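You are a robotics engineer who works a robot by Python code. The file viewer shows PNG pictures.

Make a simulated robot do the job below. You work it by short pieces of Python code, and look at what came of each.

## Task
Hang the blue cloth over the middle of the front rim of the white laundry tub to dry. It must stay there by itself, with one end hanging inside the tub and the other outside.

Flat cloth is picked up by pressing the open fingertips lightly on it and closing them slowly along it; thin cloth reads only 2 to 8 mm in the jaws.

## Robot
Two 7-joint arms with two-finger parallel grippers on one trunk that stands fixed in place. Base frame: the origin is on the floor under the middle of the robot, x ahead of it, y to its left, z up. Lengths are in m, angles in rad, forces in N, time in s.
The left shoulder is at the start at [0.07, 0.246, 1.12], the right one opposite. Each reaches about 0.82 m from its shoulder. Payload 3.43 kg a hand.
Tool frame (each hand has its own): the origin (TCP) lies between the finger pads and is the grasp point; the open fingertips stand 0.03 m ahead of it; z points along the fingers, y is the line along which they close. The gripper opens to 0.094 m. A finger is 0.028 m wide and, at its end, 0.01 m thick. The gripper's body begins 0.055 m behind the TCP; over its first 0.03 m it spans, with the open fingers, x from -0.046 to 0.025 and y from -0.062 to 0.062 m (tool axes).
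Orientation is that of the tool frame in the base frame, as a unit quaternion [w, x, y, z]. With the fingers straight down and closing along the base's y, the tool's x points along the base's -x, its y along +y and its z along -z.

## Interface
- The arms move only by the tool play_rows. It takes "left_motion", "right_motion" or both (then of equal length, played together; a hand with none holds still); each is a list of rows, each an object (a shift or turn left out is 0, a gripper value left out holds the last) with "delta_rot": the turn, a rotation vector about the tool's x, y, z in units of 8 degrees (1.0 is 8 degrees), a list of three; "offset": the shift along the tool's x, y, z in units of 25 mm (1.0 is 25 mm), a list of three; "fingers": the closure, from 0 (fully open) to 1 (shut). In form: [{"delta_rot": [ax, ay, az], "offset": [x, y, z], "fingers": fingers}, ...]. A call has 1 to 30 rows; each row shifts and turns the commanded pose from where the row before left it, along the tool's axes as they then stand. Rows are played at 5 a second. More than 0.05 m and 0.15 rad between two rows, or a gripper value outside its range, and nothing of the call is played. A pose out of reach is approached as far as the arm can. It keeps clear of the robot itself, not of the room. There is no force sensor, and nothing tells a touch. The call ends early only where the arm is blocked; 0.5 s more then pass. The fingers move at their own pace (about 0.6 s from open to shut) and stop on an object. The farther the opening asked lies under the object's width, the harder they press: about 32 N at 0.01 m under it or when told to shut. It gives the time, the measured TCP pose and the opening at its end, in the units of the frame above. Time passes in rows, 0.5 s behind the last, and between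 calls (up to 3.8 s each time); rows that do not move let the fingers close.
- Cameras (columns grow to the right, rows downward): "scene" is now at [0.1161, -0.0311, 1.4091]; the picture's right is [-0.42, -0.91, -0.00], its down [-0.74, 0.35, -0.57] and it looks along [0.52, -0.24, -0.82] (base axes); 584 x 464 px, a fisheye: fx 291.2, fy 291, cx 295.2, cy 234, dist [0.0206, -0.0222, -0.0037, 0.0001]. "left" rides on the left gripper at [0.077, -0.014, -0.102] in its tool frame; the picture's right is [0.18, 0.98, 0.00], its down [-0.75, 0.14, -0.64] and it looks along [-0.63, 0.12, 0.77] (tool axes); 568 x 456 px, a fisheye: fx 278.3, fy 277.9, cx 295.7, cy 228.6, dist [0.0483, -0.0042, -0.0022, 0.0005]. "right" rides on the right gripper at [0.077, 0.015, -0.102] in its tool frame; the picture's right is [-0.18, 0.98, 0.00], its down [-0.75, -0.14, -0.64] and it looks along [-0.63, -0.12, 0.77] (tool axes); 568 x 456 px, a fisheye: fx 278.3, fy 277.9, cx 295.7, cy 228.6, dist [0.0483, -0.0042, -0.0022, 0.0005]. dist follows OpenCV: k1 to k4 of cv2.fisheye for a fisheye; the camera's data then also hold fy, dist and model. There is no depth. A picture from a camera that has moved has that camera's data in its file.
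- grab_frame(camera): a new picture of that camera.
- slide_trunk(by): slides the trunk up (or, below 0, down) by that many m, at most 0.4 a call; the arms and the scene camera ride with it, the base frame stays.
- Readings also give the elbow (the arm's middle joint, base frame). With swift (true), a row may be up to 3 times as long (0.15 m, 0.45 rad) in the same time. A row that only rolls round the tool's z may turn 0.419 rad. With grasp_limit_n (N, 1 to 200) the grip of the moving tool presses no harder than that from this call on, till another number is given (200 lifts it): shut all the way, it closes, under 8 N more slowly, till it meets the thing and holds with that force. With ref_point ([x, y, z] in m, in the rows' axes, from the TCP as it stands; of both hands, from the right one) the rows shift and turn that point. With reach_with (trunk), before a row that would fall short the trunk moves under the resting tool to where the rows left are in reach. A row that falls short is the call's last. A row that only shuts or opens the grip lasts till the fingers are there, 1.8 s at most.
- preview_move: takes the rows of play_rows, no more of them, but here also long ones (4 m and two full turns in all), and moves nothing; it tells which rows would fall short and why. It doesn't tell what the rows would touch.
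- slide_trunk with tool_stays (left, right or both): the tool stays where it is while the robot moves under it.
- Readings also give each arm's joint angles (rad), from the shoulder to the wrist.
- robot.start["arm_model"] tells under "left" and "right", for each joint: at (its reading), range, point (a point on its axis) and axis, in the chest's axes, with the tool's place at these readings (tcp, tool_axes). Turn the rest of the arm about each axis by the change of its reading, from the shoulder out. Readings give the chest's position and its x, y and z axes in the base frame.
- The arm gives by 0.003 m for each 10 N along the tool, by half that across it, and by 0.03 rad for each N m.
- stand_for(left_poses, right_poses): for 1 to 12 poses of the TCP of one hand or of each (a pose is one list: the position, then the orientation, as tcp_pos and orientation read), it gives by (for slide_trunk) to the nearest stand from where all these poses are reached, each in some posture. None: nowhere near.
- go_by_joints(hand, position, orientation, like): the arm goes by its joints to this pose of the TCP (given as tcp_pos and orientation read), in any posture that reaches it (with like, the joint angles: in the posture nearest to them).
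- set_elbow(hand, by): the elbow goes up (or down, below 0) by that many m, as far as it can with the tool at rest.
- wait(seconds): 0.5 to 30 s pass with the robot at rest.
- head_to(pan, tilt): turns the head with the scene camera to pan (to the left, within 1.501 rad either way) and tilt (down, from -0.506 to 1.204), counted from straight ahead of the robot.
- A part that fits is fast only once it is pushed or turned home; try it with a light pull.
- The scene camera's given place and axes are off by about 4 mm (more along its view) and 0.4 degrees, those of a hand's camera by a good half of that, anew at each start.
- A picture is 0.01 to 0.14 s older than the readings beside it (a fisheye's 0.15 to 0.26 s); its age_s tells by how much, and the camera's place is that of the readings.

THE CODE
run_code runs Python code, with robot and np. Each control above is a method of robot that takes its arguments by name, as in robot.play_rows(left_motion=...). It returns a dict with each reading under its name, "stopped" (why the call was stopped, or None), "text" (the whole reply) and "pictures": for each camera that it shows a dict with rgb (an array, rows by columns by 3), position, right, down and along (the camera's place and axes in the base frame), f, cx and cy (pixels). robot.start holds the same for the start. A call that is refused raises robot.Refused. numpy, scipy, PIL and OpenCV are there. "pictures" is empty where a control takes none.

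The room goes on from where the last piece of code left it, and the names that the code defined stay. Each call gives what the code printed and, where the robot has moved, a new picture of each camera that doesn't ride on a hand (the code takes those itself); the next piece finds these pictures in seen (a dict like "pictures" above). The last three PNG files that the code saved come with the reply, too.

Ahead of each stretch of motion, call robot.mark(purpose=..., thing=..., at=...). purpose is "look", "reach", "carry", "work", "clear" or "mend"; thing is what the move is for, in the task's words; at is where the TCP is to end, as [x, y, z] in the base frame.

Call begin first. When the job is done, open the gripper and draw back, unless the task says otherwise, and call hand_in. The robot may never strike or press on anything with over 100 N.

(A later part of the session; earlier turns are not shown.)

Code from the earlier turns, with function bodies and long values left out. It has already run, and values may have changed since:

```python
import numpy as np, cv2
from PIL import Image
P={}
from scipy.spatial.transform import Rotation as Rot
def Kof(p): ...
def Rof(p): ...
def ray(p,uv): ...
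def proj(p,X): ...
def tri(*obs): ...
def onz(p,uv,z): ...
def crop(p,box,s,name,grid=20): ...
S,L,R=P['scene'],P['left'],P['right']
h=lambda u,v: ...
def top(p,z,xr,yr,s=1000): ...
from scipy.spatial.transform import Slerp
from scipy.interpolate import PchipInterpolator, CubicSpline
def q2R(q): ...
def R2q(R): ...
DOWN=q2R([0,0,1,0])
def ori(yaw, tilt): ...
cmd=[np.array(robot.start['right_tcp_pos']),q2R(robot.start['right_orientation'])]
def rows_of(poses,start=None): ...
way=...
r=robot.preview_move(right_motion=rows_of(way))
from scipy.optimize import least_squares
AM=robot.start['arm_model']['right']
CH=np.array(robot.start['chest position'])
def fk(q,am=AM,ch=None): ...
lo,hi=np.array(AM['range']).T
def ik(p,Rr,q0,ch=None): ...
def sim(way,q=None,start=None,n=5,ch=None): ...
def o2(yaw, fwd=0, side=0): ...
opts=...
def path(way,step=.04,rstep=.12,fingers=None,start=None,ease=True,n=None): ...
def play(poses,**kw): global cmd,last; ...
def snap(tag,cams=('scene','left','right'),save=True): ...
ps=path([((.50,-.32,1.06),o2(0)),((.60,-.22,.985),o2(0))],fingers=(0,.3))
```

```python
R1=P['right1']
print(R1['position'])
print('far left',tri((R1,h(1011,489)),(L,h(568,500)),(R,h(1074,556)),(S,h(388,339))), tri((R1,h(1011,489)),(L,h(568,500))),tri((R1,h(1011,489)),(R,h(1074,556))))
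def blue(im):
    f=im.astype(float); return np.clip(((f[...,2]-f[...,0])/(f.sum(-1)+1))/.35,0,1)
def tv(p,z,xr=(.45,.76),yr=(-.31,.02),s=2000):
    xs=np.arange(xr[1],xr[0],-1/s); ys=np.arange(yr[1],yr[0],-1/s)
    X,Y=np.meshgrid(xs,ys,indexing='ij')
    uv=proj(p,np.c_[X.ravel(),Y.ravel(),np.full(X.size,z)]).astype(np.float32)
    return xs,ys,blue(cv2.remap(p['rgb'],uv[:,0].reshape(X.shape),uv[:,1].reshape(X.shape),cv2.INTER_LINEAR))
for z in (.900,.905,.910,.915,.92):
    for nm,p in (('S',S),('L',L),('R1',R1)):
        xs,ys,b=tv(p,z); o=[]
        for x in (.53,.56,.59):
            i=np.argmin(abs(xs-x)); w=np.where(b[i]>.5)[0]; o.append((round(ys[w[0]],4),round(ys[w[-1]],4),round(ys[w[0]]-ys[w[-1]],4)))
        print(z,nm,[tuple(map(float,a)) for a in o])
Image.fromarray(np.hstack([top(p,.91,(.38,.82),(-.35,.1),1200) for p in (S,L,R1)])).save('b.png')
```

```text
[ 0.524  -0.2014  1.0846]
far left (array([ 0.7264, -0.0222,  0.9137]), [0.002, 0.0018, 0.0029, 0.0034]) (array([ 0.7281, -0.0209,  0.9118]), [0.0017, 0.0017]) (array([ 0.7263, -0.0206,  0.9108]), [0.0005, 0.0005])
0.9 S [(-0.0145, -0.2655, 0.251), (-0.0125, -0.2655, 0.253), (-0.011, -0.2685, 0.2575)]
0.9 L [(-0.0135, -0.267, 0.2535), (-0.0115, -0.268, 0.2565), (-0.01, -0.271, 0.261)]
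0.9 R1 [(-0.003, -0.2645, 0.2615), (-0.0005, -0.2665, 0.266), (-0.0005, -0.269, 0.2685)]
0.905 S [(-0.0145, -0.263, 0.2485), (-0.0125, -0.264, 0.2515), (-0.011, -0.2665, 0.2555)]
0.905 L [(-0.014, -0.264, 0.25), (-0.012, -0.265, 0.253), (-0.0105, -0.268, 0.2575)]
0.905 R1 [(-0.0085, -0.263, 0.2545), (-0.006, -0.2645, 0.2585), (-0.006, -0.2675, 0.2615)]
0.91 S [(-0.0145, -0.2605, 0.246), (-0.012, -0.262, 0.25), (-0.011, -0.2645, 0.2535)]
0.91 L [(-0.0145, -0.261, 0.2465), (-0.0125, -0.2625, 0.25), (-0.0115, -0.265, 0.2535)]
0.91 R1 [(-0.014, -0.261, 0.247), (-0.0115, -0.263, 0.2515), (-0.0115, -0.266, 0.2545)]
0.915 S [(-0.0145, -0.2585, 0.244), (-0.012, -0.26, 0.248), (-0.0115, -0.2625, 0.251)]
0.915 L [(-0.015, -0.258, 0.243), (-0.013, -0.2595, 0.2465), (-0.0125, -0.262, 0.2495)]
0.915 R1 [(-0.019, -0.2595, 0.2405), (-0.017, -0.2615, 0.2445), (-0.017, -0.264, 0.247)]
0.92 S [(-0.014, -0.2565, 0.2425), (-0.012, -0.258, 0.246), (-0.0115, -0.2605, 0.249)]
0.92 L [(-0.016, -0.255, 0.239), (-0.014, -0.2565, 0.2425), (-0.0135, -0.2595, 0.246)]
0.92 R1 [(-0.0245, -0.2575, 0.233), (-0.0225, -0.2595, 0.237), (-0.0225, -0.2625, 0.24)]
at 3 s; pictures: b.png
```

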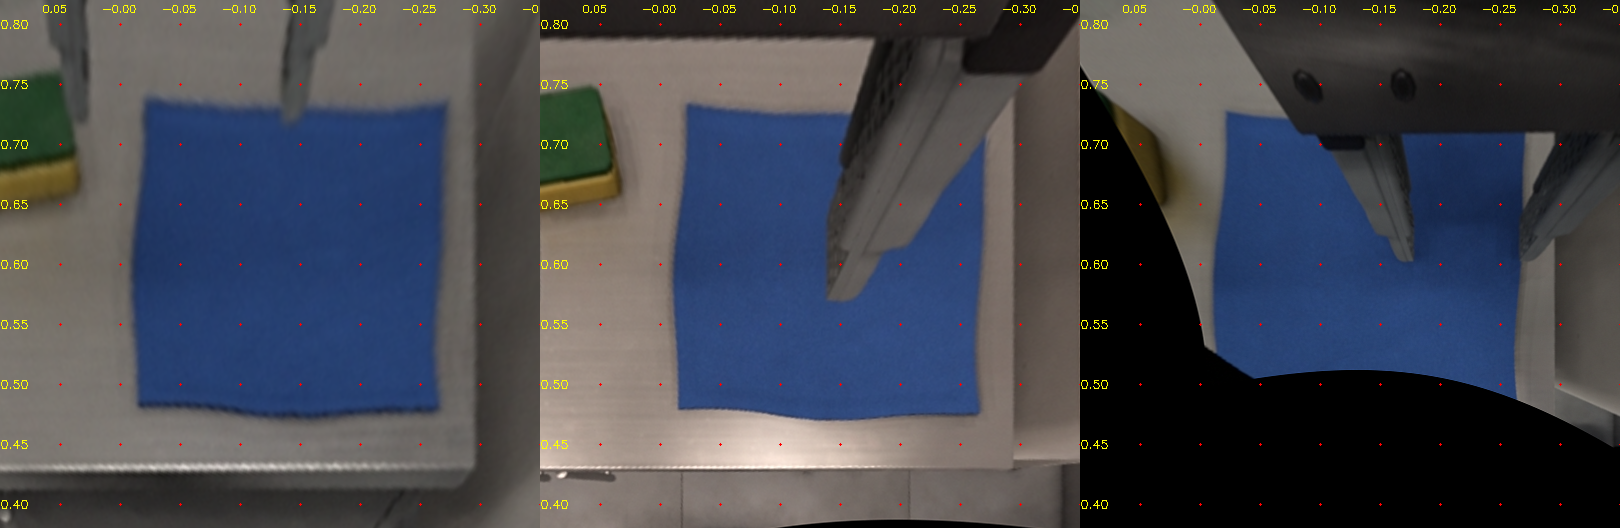

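```python
robot.mark(purpose='reach',thing='blue cloth',at=[.60,-.219,.938])
play([((.599,-.2195,z),o2(0),.3) for z in (.972,.956,.946,.941,.938)]); s2=snap('2',('right',))
print(s2['right']['position'])
```

```text
stopped None t 4.7 tcp [0.6006, -0.2192, 0.9432] err [0.0016 0.0003 0.0052] rot err [-0.002 -0.004 -0.002] grip 0.0654 q [1.36, 0.62, 1.941, 1.314, 0.56, 2.194, 3.009]
[ 0.5236 -0.2014  1.0455]
at 5 s; pictures: scene, right2.png
```

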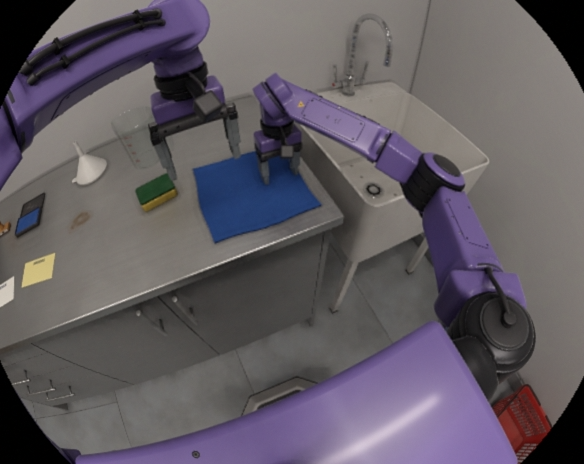

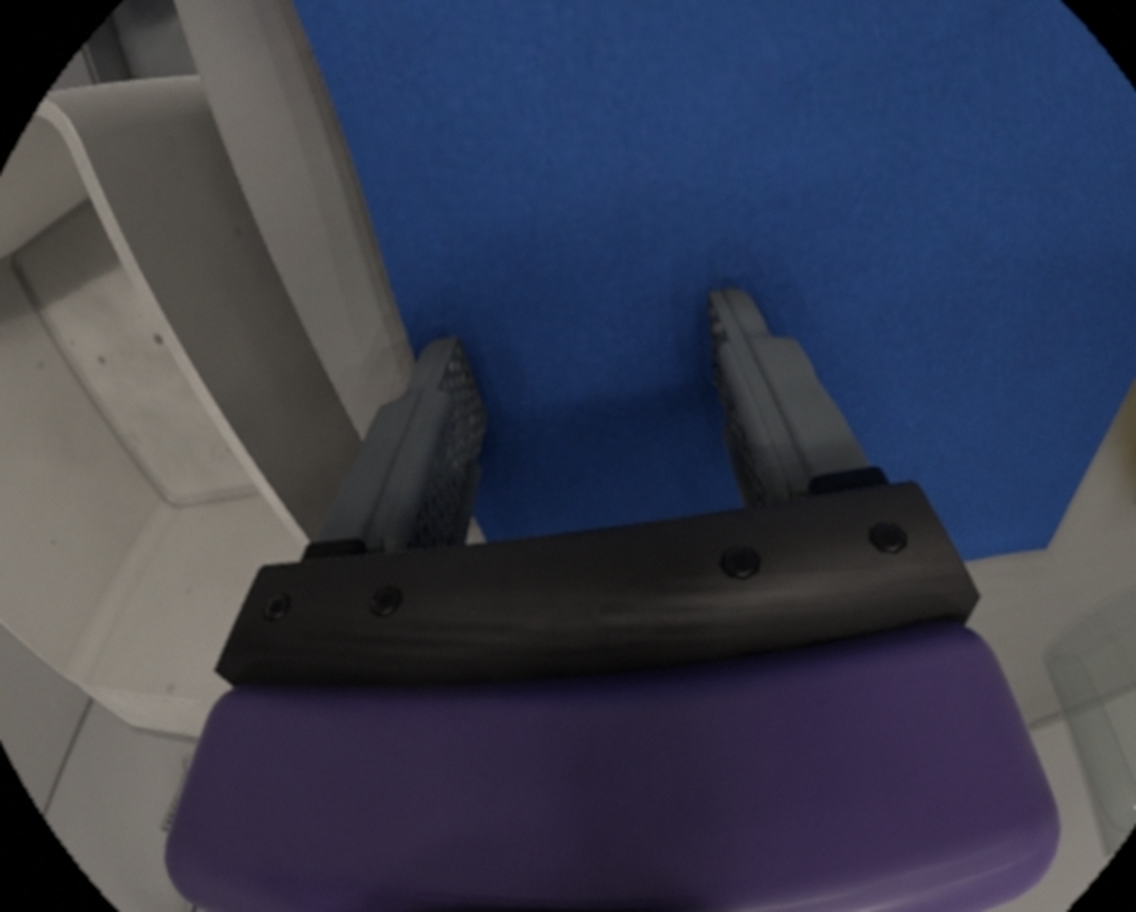

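```python
robot.mark(purpose='reach',thing='blue cloth',at=[.60,-.219,.94])
play([((.599,-.2195,.939),o2(0),f) for f in list(np.linspace(.3,1,12)[1:])+[1]]); s3=snap('3',('left','right'))
```

```text
stopped None t 27.8 tcp [0.6002, -0.2187, 0.9433] err [0.0012 0.0008 0.0043] rot err [ 0.    -0.004  0.   ] grip 0.0088 q [1.361, 0.621, 1.941, 1.316, 0.564, 2.197, 3.009]
at 28 s; pictures: scene, left3.png, right3.png
```

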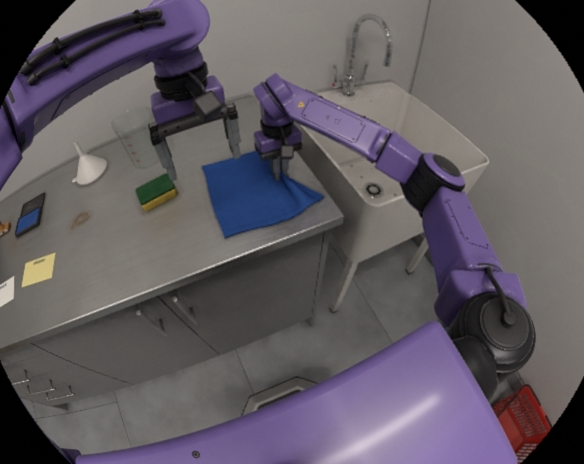

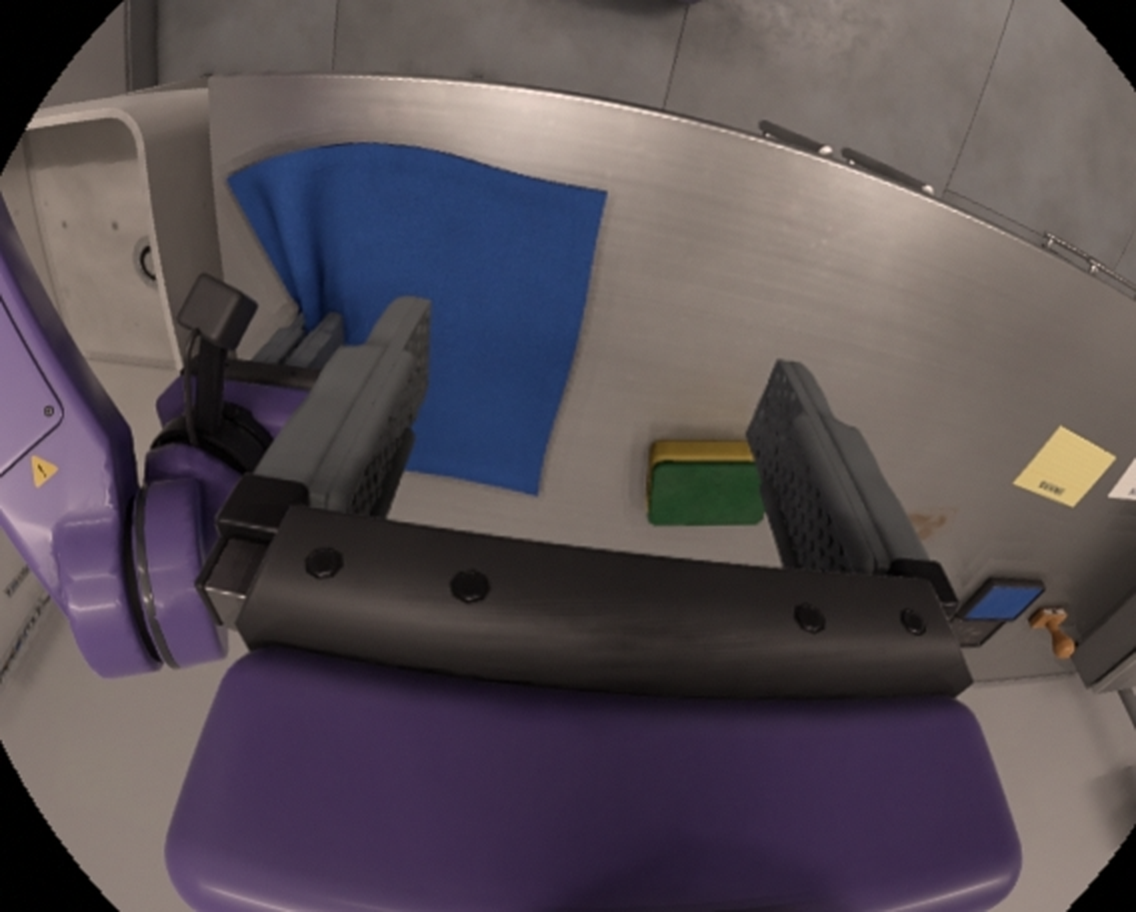

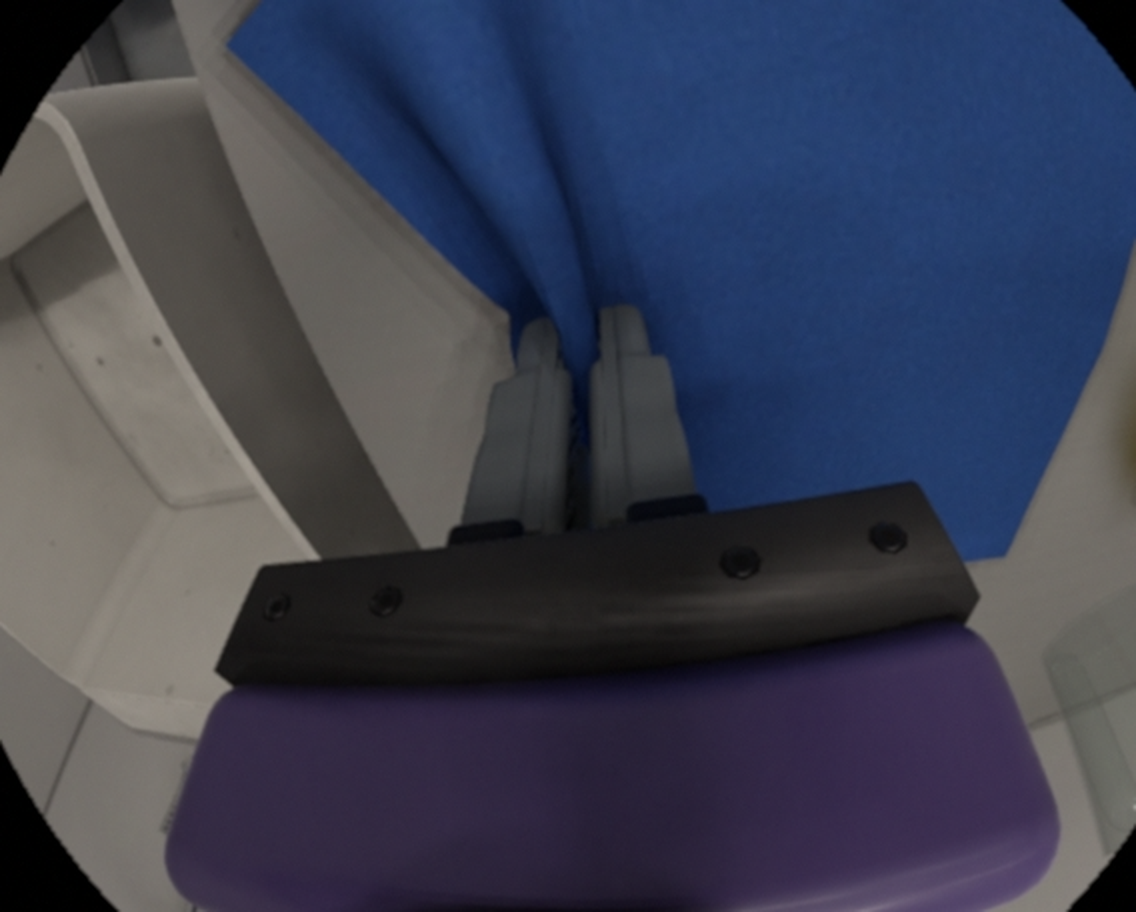

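```python
ps=path([((.598,-.218,1.03),o2(2)),((.585,-.235,1.13),o2(10)),((.555,-.30,1.17),o2(25))],step=.03)
print(len(ps),robot.preview_move(right_motion=rows_of(ps))['text'].split('\n')[0])
robot.mark(purpose='carry',thing='blue cloth',at=[.555,-.30,1.17])
play(ps); s4=snap('4')
```

```text
12 every row is in reach
stopped None t 30.8 tcp [0.5557, -0.2984, 1.1679] err [ 0.0007  0.0016 -0.0021] rot err [-0.004  0.001 -0.001] grip 0.0082 q [2.033, 0.757, 1.571, 1.23, 0.712, 2.618, 2.147]
at 32 s; pictures: scene, scene4.png, left4.png, right4.png
```

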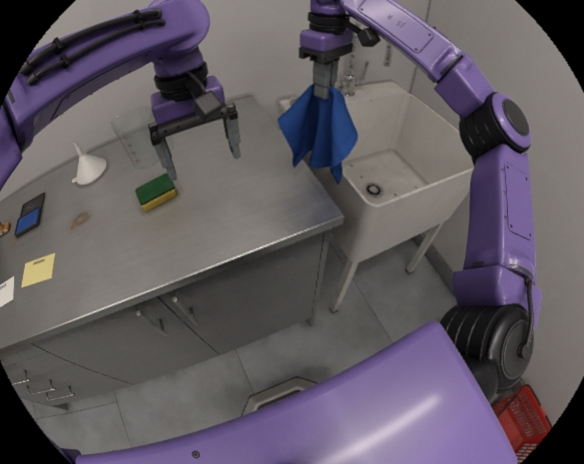

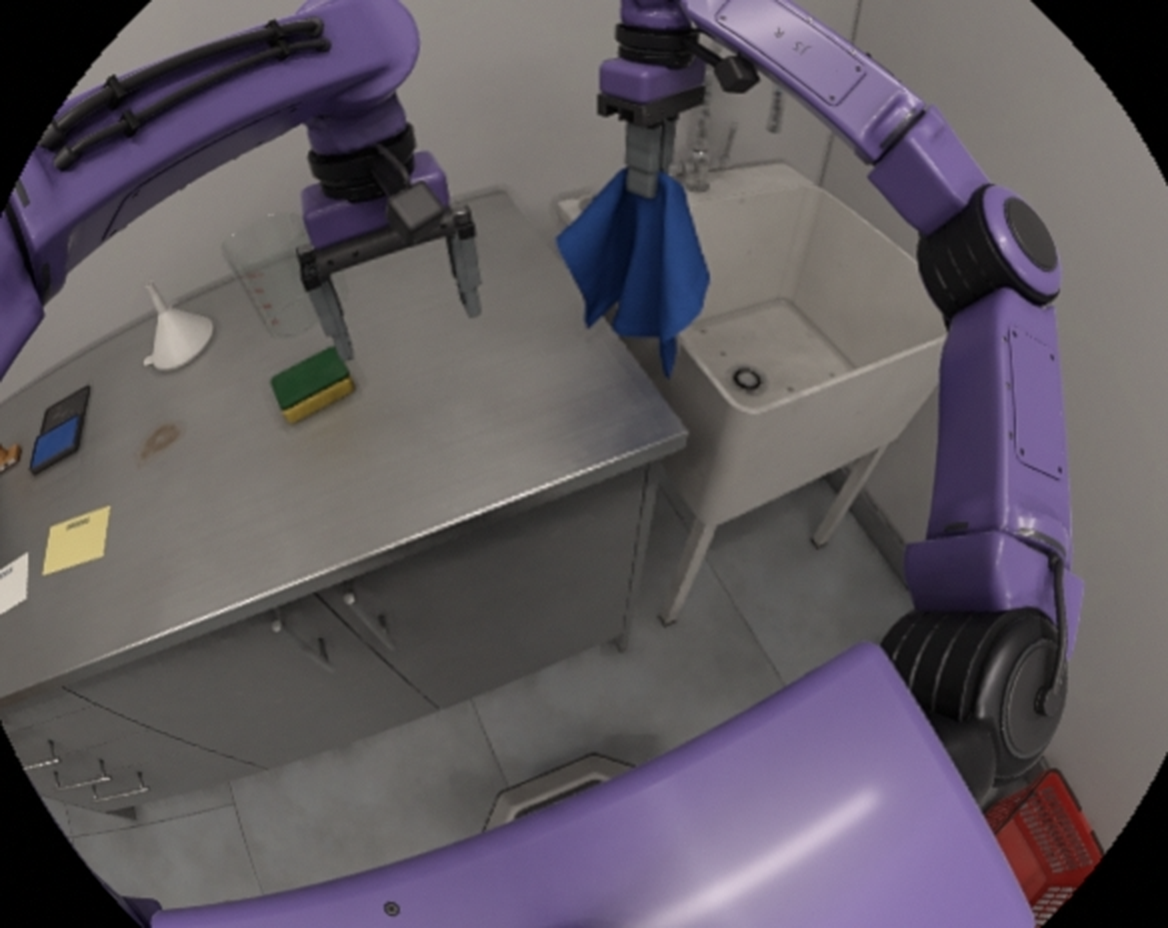

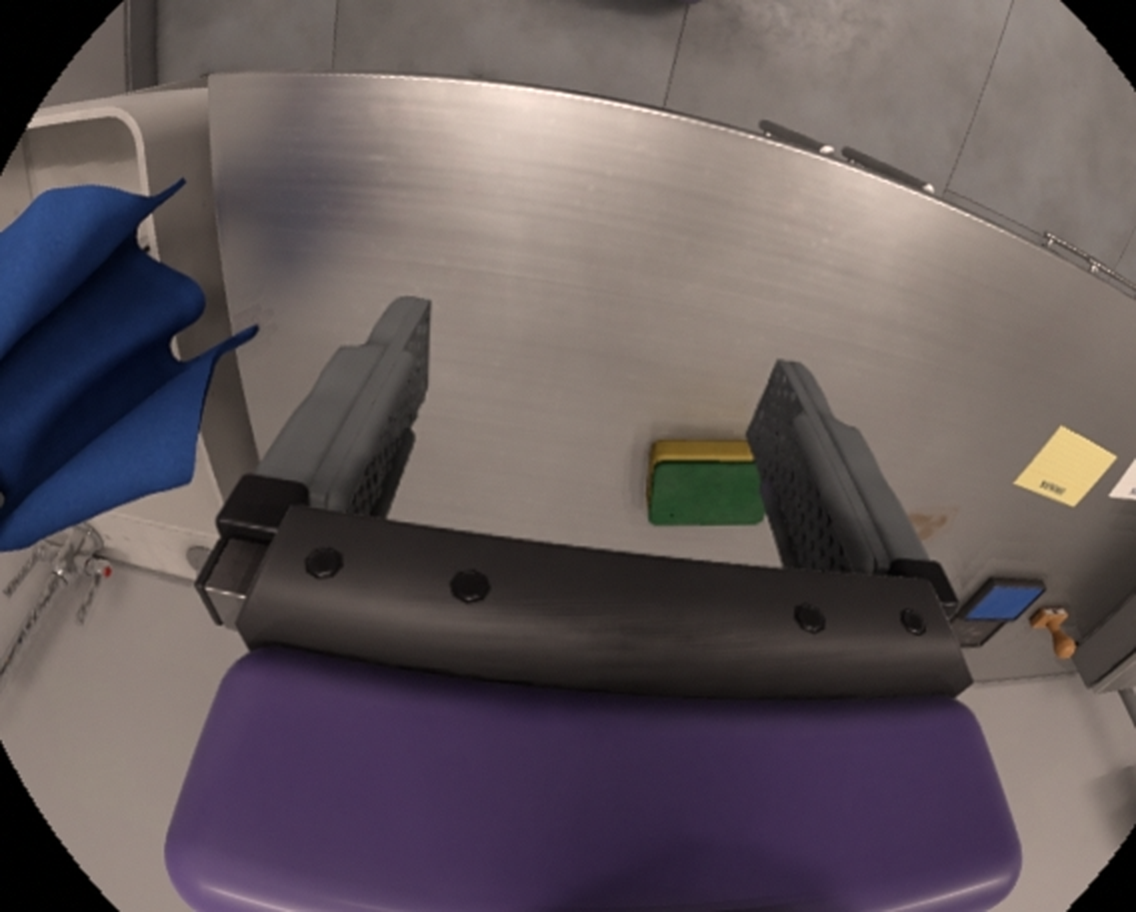

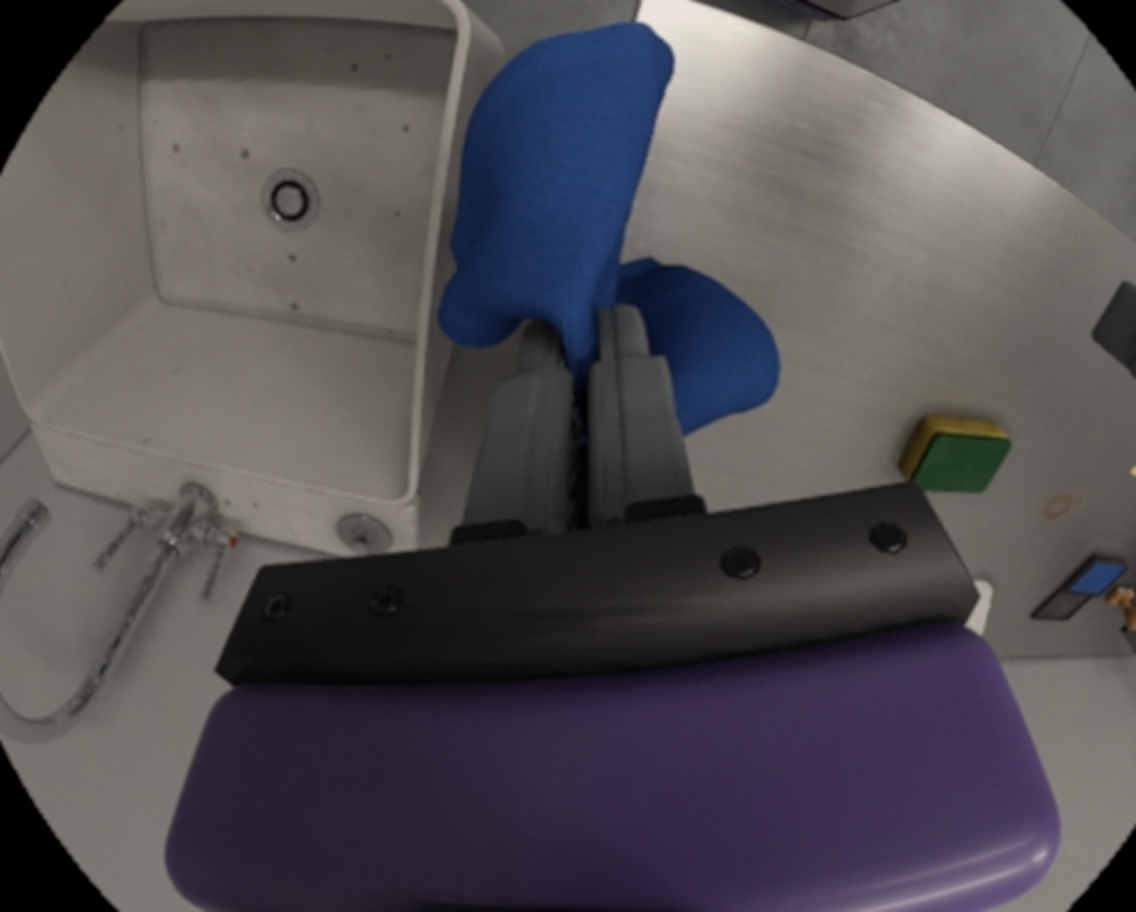

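```python
S4,L4,R4=P['scene4'],P['left4'],P['right4']
tc=np.array(last['right_tcp_pos']);Rt=q2R(last['right_orientation'])
for nm,obs in {'bottom near':((S4,h(669,377)),(L4,h(184,180))),'bottom far':((S4,h(588,327)),(L4,h(258,327))),'far lobe':((S4,h(557,242)),(L4,h(190,481))),'near lobe':((S4,h(709,278)),(L4,h(50,190)),(R4,h(650,28))),'mid':((S4,h(620,336)),(L4,h(203,300)))}.items():
    X,e=tri(*obs);print(nm,X,e,'tool',Rt.inv().apply(X-tc).round(3))
print('drain',tri((R4,h(289,200)),(R,h(513,432))), 'spot',tri((R4,h(245,154)),(R,h(455,409)),(P['right1'],h(178,324))))
Image.fromarray(np.vstack([top(p,.86,(.38,.72),(-1.05,-.25),1200) for p in (P['scene1'],R4,R1)])).save('a.png')
crop(S4,(260,60,380,200),7,'b.png')
```

```text
bottom near [ 0.4955 -0.305   0.9295] [0.0014, 0.0014] tool [0.057 0.02  0.238]
bottom far [ 0.5801 -0.2422  0.9595] [0.002, 0.002] tool [-0.046  0.041  0.208]
far lobe [ 0.5859 -0.2128  1.0851] [0.0016, 0.0016] tool [-0.064  0.065  0.082]
near lobe [ 0.466  -0.3024  1.0687] [0.0224, 0.022, 0.0018] tool [0.083 0.035 0.099]
mid [ 0.5646 -0.2796  0.9515] [0.0043, 0.0043] tool [-0.017  0.014  0.216]
drain (array([ 0.7235, -0.6847,  0.5398]), [0.0031, 0.0031]) spot (array([ 0.6615, -0.755 ,  0.5445]), [0.0025, 0.0017, 0.0011])
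at 32 s; pictures: a.png, b.png
```

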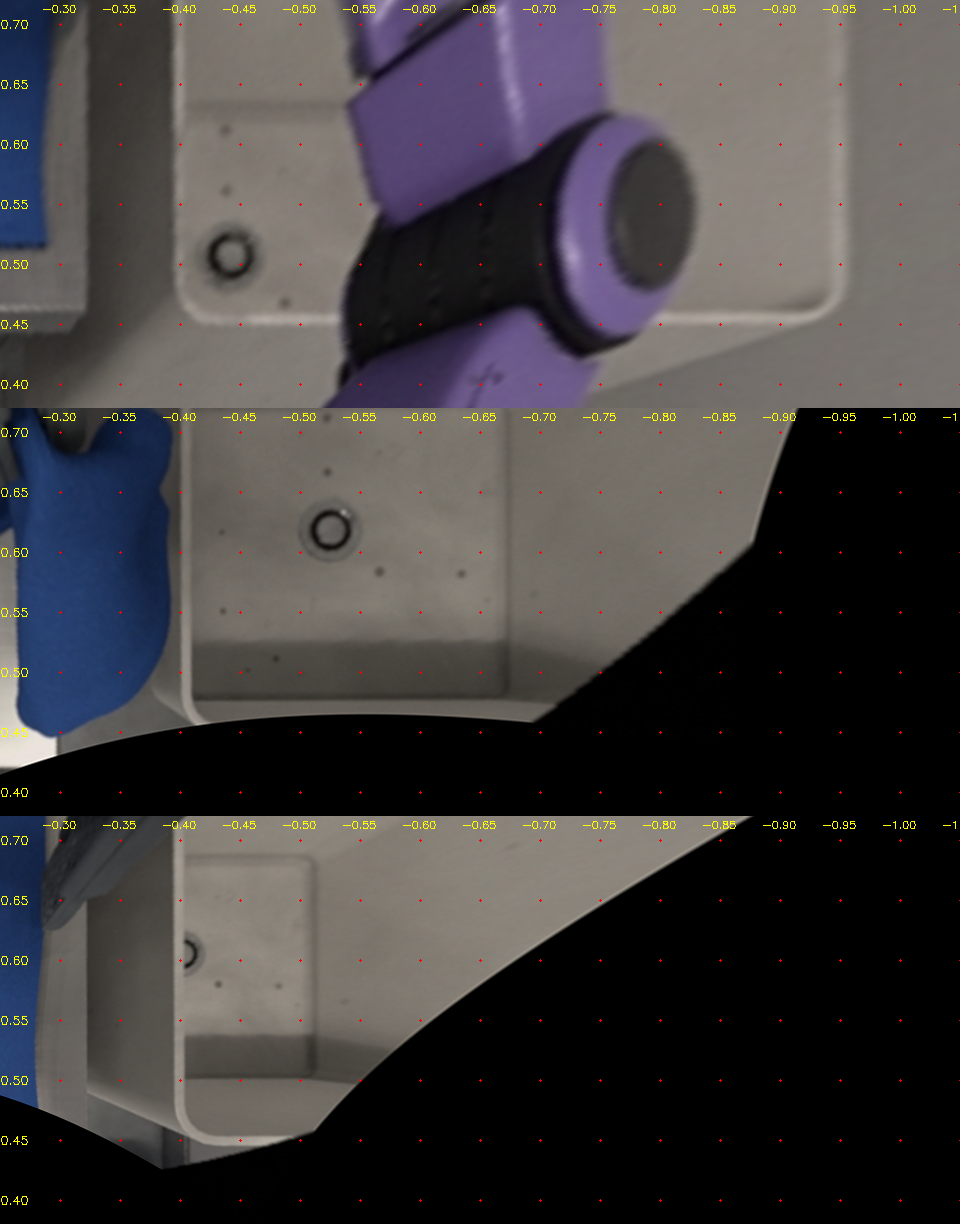

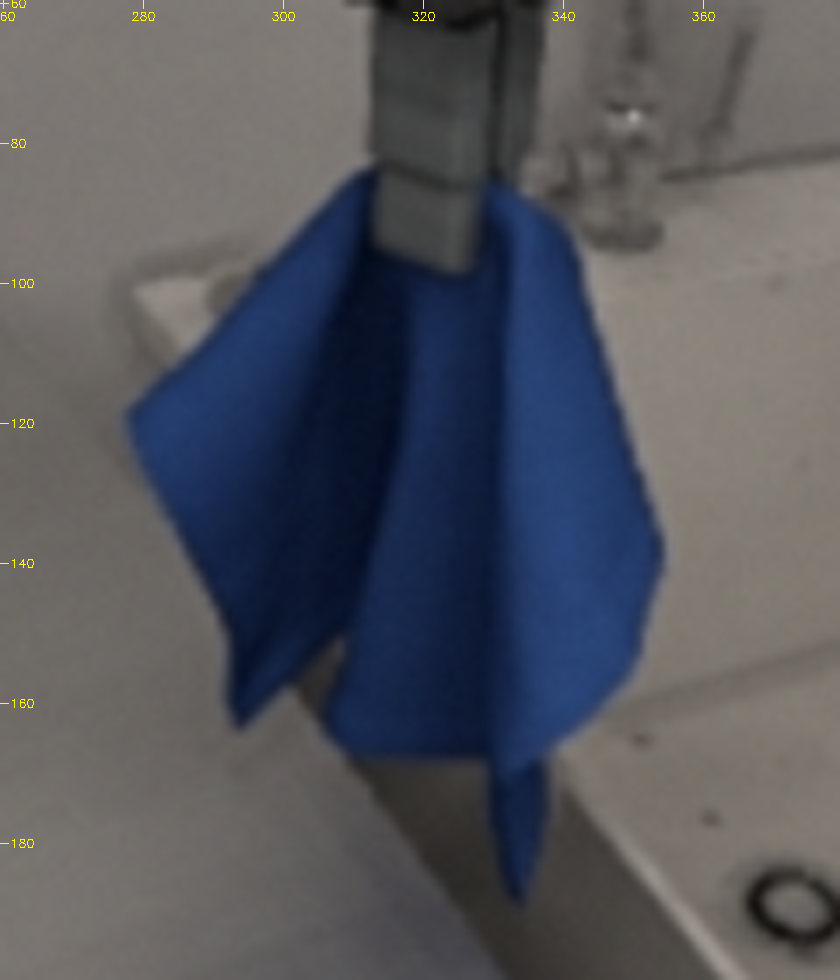

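```python
ps=path([((.445,-.48,1.155),o2(58)),((.39,-.64,1.10),o2(85)),((.405,-.676,1.015),o2(90))],step=.034,rstep=.1)
print(len(ps),robot.preview_move(right_motion=rows_of(ps))['text'].split('\n')[0])
rest=[((.47,-.676,1.0),o2(90,5)),((.51,-.676,.95),o2(90,10)),((.526,-.676,.865),o2(90,10)),((.53,-.676,1.0),o2(90,15))]
print(robot.preview_move(right_motion=rows_of(ps+rest))['text'].split('\n')[0])
robot.mark(purpose='carry',thing='blue cloth',at=[.405,-.676,1.015])
play(ps); s5=snap('5',('scene','right'))
```

```text
17 every row is in reach
every row is in reach
stopped None t 40.2 tcp [0.4014, -0.6748, 1.0152] err [-0.0036  0.0012  0.0002] rot err [ 0.001  0.001 -0.008] grip 0.0067 q [2.564, 1.529, 0.791, 1.197, 0.731, 2.231, 0.431]
at 41 s; pictures: scene, scene5.png, right5.png
```

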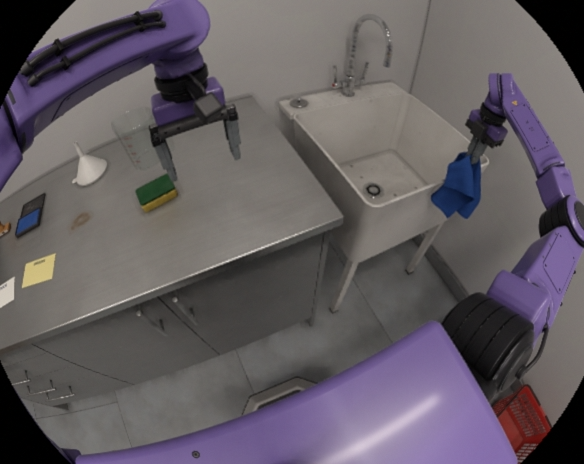

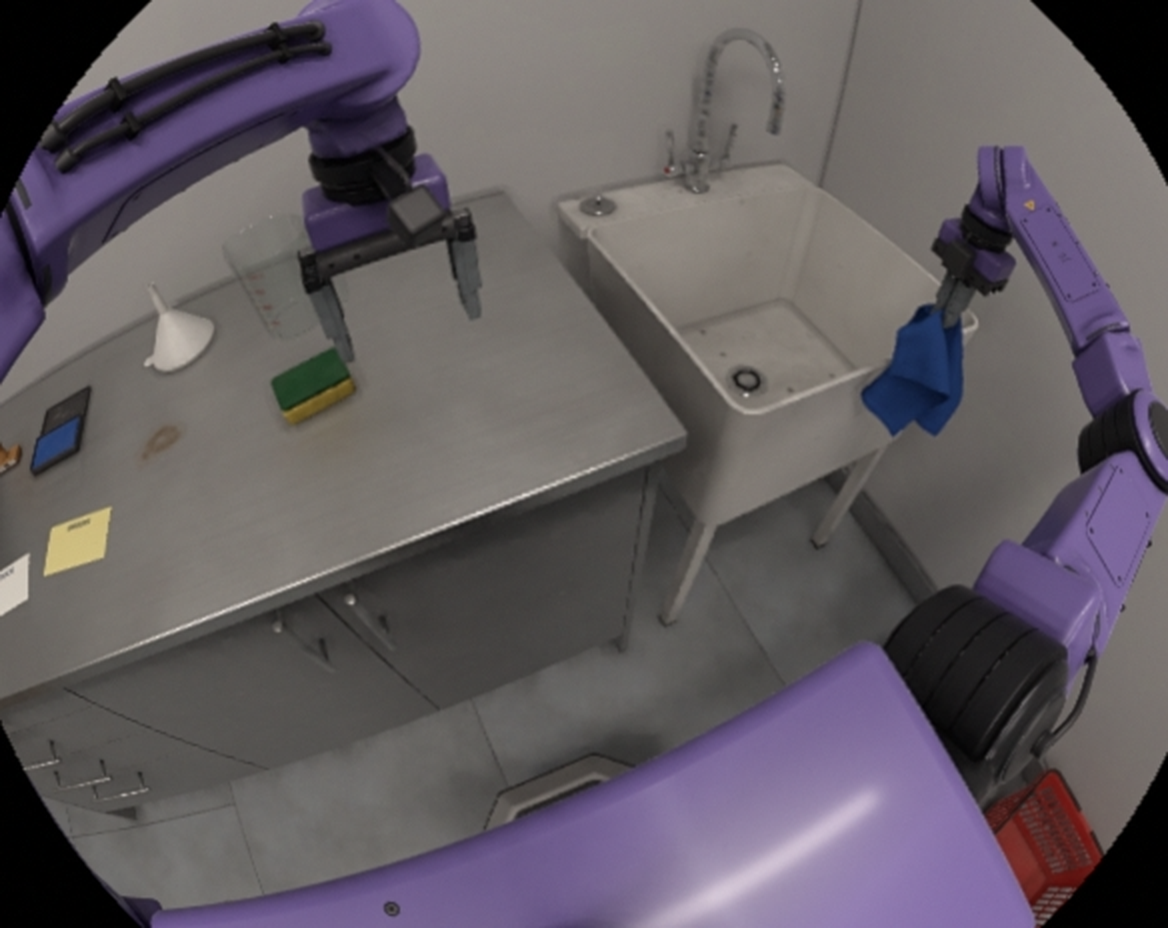

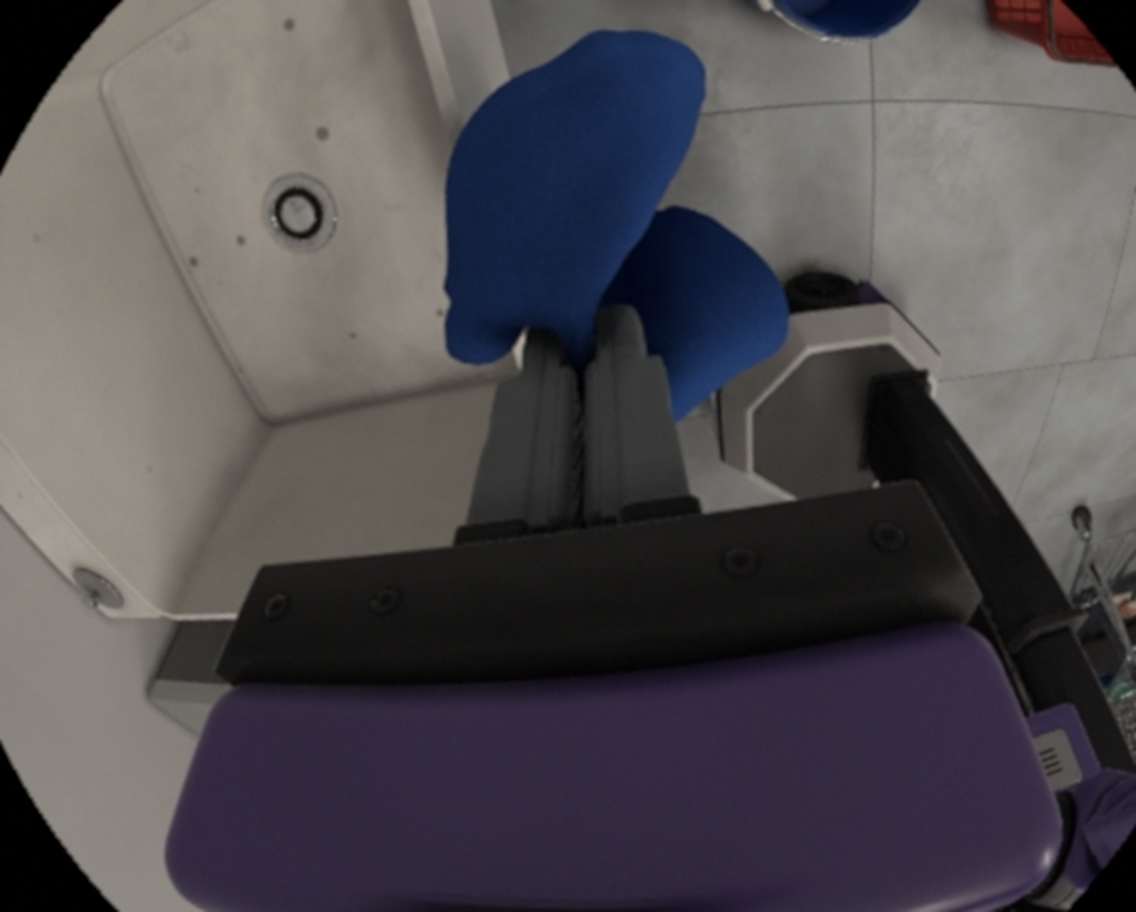

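```python
ps=path([((.455,-.676,1.0),o2(90,2)),((.482,-.676,.978),o2(90,6)),((.508,-.676,.945),o2(90,10))],step=.018)
robot.mark(purpose='carry',thing='blue cloth',at=[.508,-.676,.945])
play(ps); s6=snap('6',('scene','right'),save=False)
crop(s6['scene'],(390,110,510,230),8,'a.png')
def big(p,name,g=.75): 
    im=(255*(p['rgb']/255.)**g).astype(np.uint8); Image.fromarray(im).resize((im.shape[1]*2,im.shape[0]*2),Image.LANCZOS).save(name)
big(s6['right'],'b.png')
```

```text
stopped None t 43.4 tcp [0.5067, -0.674, 0.9438] err [-0.0013  0.002  -0.0012] rot err [ 0.002  0.003 -0.001] grip 0.0068 q [2.026, 1.248, 0.904, 0.888, 1.429, 1.58, 0.679]
at 43 s; pictures: scene, a.png, b.png
```

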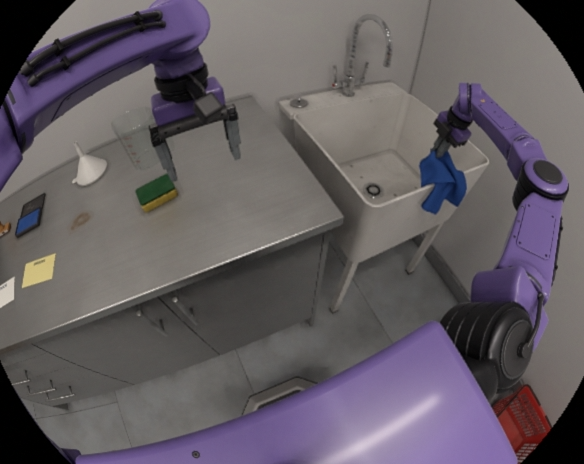

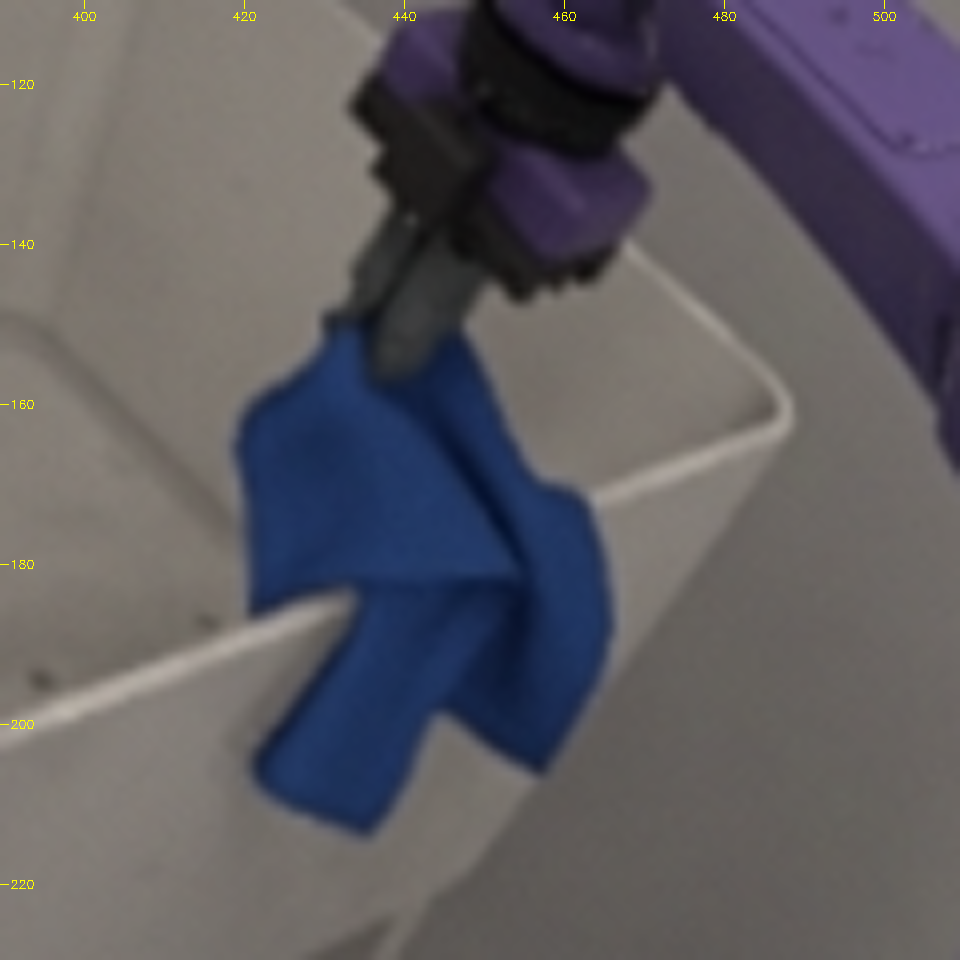

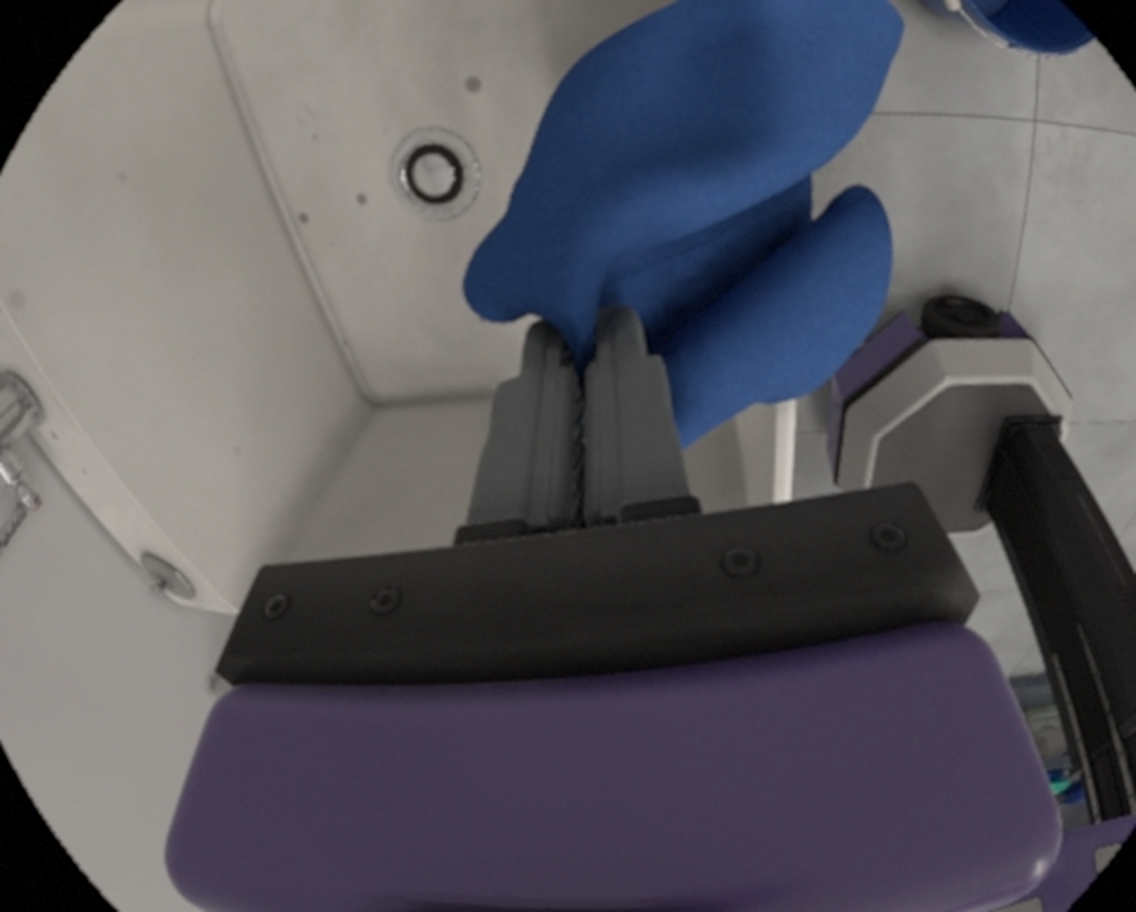

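```python
def onx(p,uv,x):
    o,d=ray(p,uv);return (o+d*(x-o[0])/d[0]).round(3)
S6=s6['scene']
for uv in [(435.5,213.5),(421,206),(444,198),(457.5,206),(465.5,188),(434,184),(463,171),(421,185)]:
    print(uv,[onx(S6,uv,x) for x in (.445,.43,.415)])
R6=s6['right']
print('rim in hand cam',onz(R6,h(785,420),.86),onz(R6,h(783,490),.86), onz(P['right5'],h(430,55),.86))
print('rim z by intersection',[ (z,onz(R6,h(785,420),z)[0].round(4),onz(P['right5'],h(430,55),z)[0].round(4),onz(R,h(560,373),z)[0].round(4)) for z in (.85,.86,.87)])
```

```text
(435.5, 213.5) [array([ 0.445, -0.717,  0.692]), array([ 0.43 , -0.686,  0.724]), array([ 0.415, -0.654,  0.757])]
(421, 206) [array([ 0.445, -0.602,  0.785]), array([ 0.43 , -0.576,  0.813]), array([ 0.415, -0.55 ,  0.842])]
(444, 198) [array([ 0.445, -0.716,  0.772]), array([ 0.43 , -0.685,  0.801]), array([ 0.415, -0.654,  0.83 ])]
(457.5, 206) [array([ 0.445, -0.856,  0.668]), array([ 0.43 , -0.818,  0.701]), array([ 0.415, -0.781,  0.735])]
(465.5, 188) [array([ 0.445, -0.833,  0.775]), array([ 0.43 , -0.797,  0.804]), array([ 0.415, -0.76 ,  0.833])]
(434, 184) [array([ 0.445, -0.614,  0.875]), array([ 0.43 , -0.588,  0.9  ]), array([ 0.415, -0.561,  0.924])]
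(463, 171) [array([ 0.445, -0.747,  0.884]), array([ 0.43 , -0.714,  0.908]), array([ 0.415, -0.681,  0.932])]
(421, 185) [array([ 0.445, -0.552,  0.895]), array([ 0.43 , -0.529,  0.918]), array([ 0.415, -0.505,  0.941])]
rim in hand cam [ 0.45216253 -0.6126938   0.86      ] [ 0.45170524 -0.57331717  0.86      ] [ 0.45391491 -0.77095117  0.86      ]
rim z by intersection [(0.85, np.float64(0.451), np.float64(0.4565), np.float64(0.4527)), (0.86, np.float64(0.4522), np.float64(0.4539), np.float64(0.4469)), (0.87, np.float64(0.4533), np.float64(0.4514), np.float64(0.441))]
at 43 s; pictures: none, as the robot has not moved
```

```python
ps=path([((.522,-.676,.91),o2(90,10)),((.516,-.676,.864),o2(90,10))],step=.018)
robot.mark(purpose='carry',thing='blue cloth',at=[.516,-.676,.864])
play(ps); s7=snap('7',('scene','right'),save=False)
crop(s7['scene'],(390,110,510,230),8,'a.png');big(s7['right'],'b.png')
```

```text
stopped None t 45.4 tcp [0.5143, -0.6757, 0.8631] err [-0.0017  0.0003 -0.0009] rot err [ 0.     0.002 -0.004] grip 0.0068 q [1.756, 1.185, 0.951, 0.796, 1.641, 1.363, 0.702]
at 45 s; pictures: scene, a.png, b.png
```

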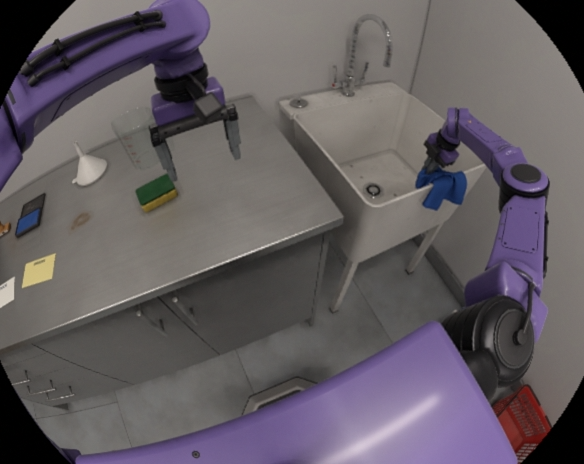

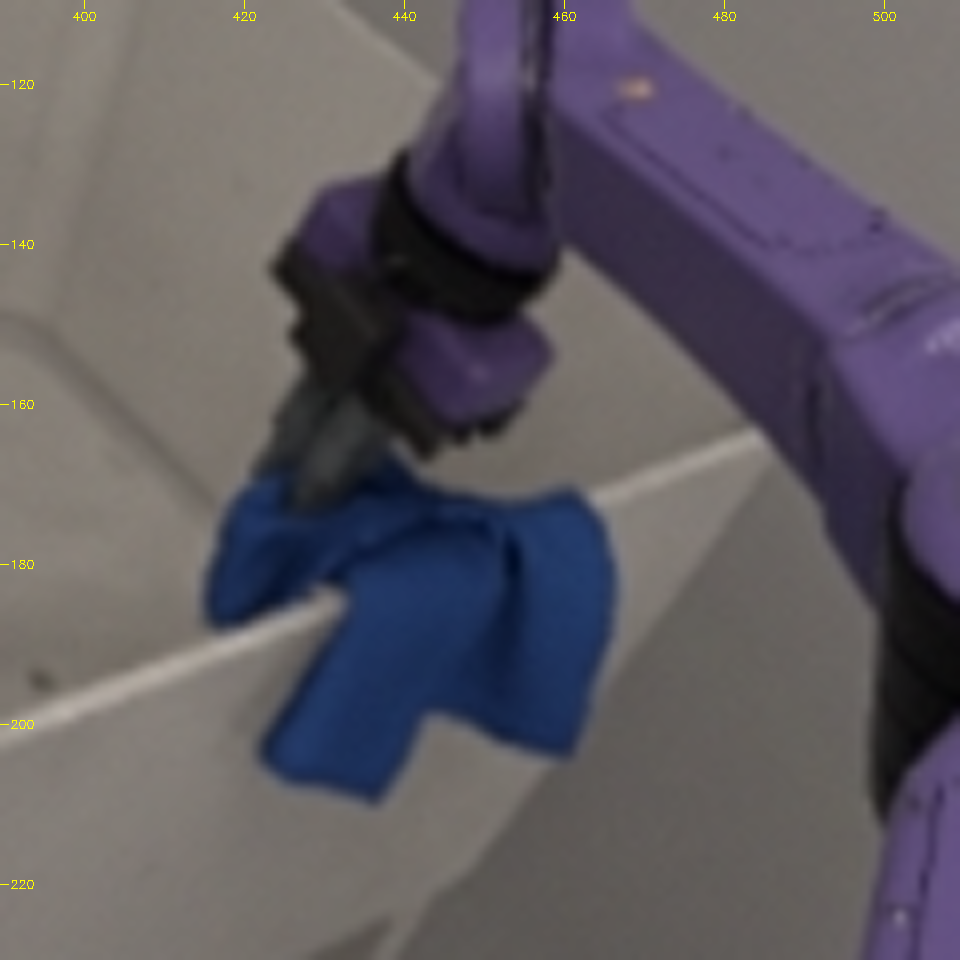

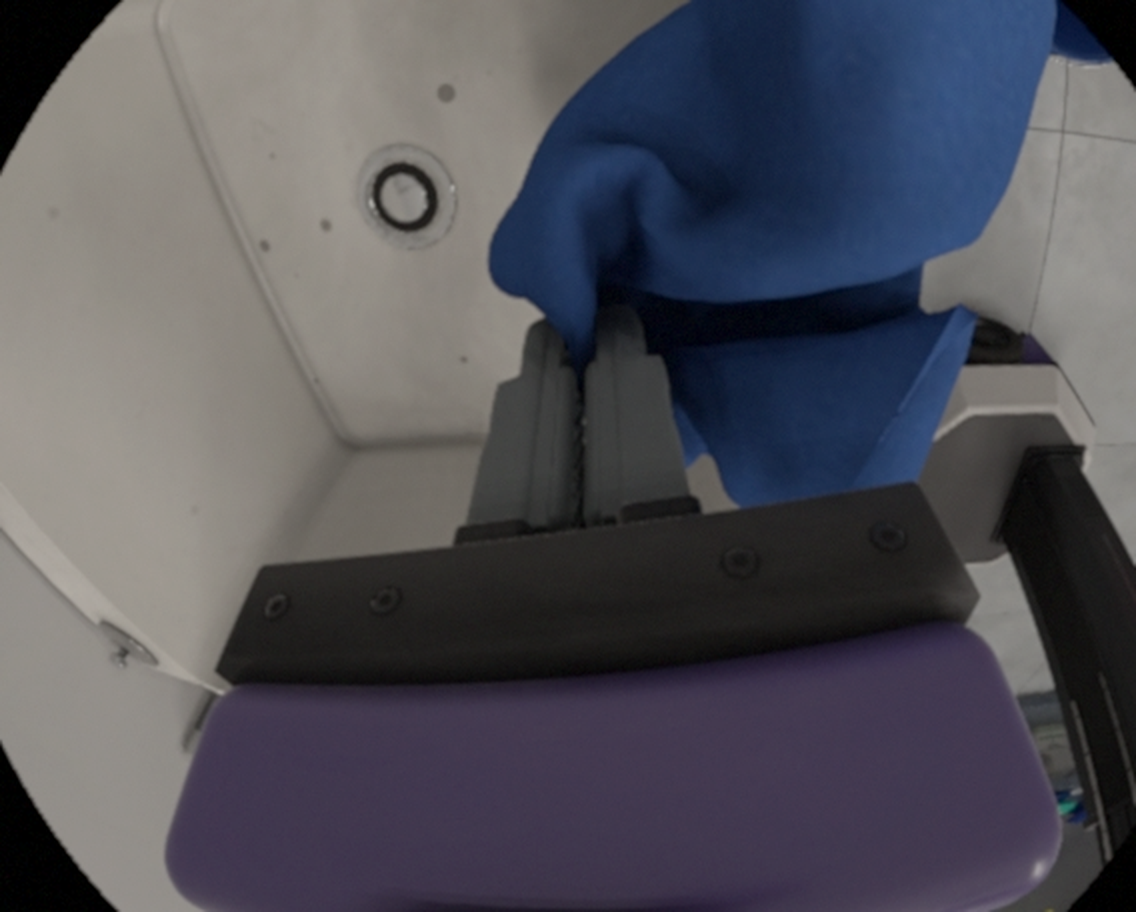

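```python
robot.mark(purpose='clear',thing='blue cloth',at=[.522,-.676,.868])
play([((.517,-.676,.864),o2(90,10),.85),((.519,-.676,.865),o2(90,10),.7),((.521,-.676,.866),o2(90,10),.55),((.522,-.676,.868),o2(90,10),.45)])
s8=snap('8',('scene','right'),save=False)
crop(s8['scene'],(390,110,510,230),8,'a.png');big(s8['right'],'b.png')
```

```text
stopped None t 46.7 tcp [0.5199, -0.6753, 0.8675] err [-0.0021  0.0007 -0.0005] rot err [ 0.     0.002 -0.001] grip 0.0515 q [1.744, 1.157, 0.956, 0.752, 1.655, 1.377, 0.681]
at 47 s; pictures: scene, a.png, b.png
```

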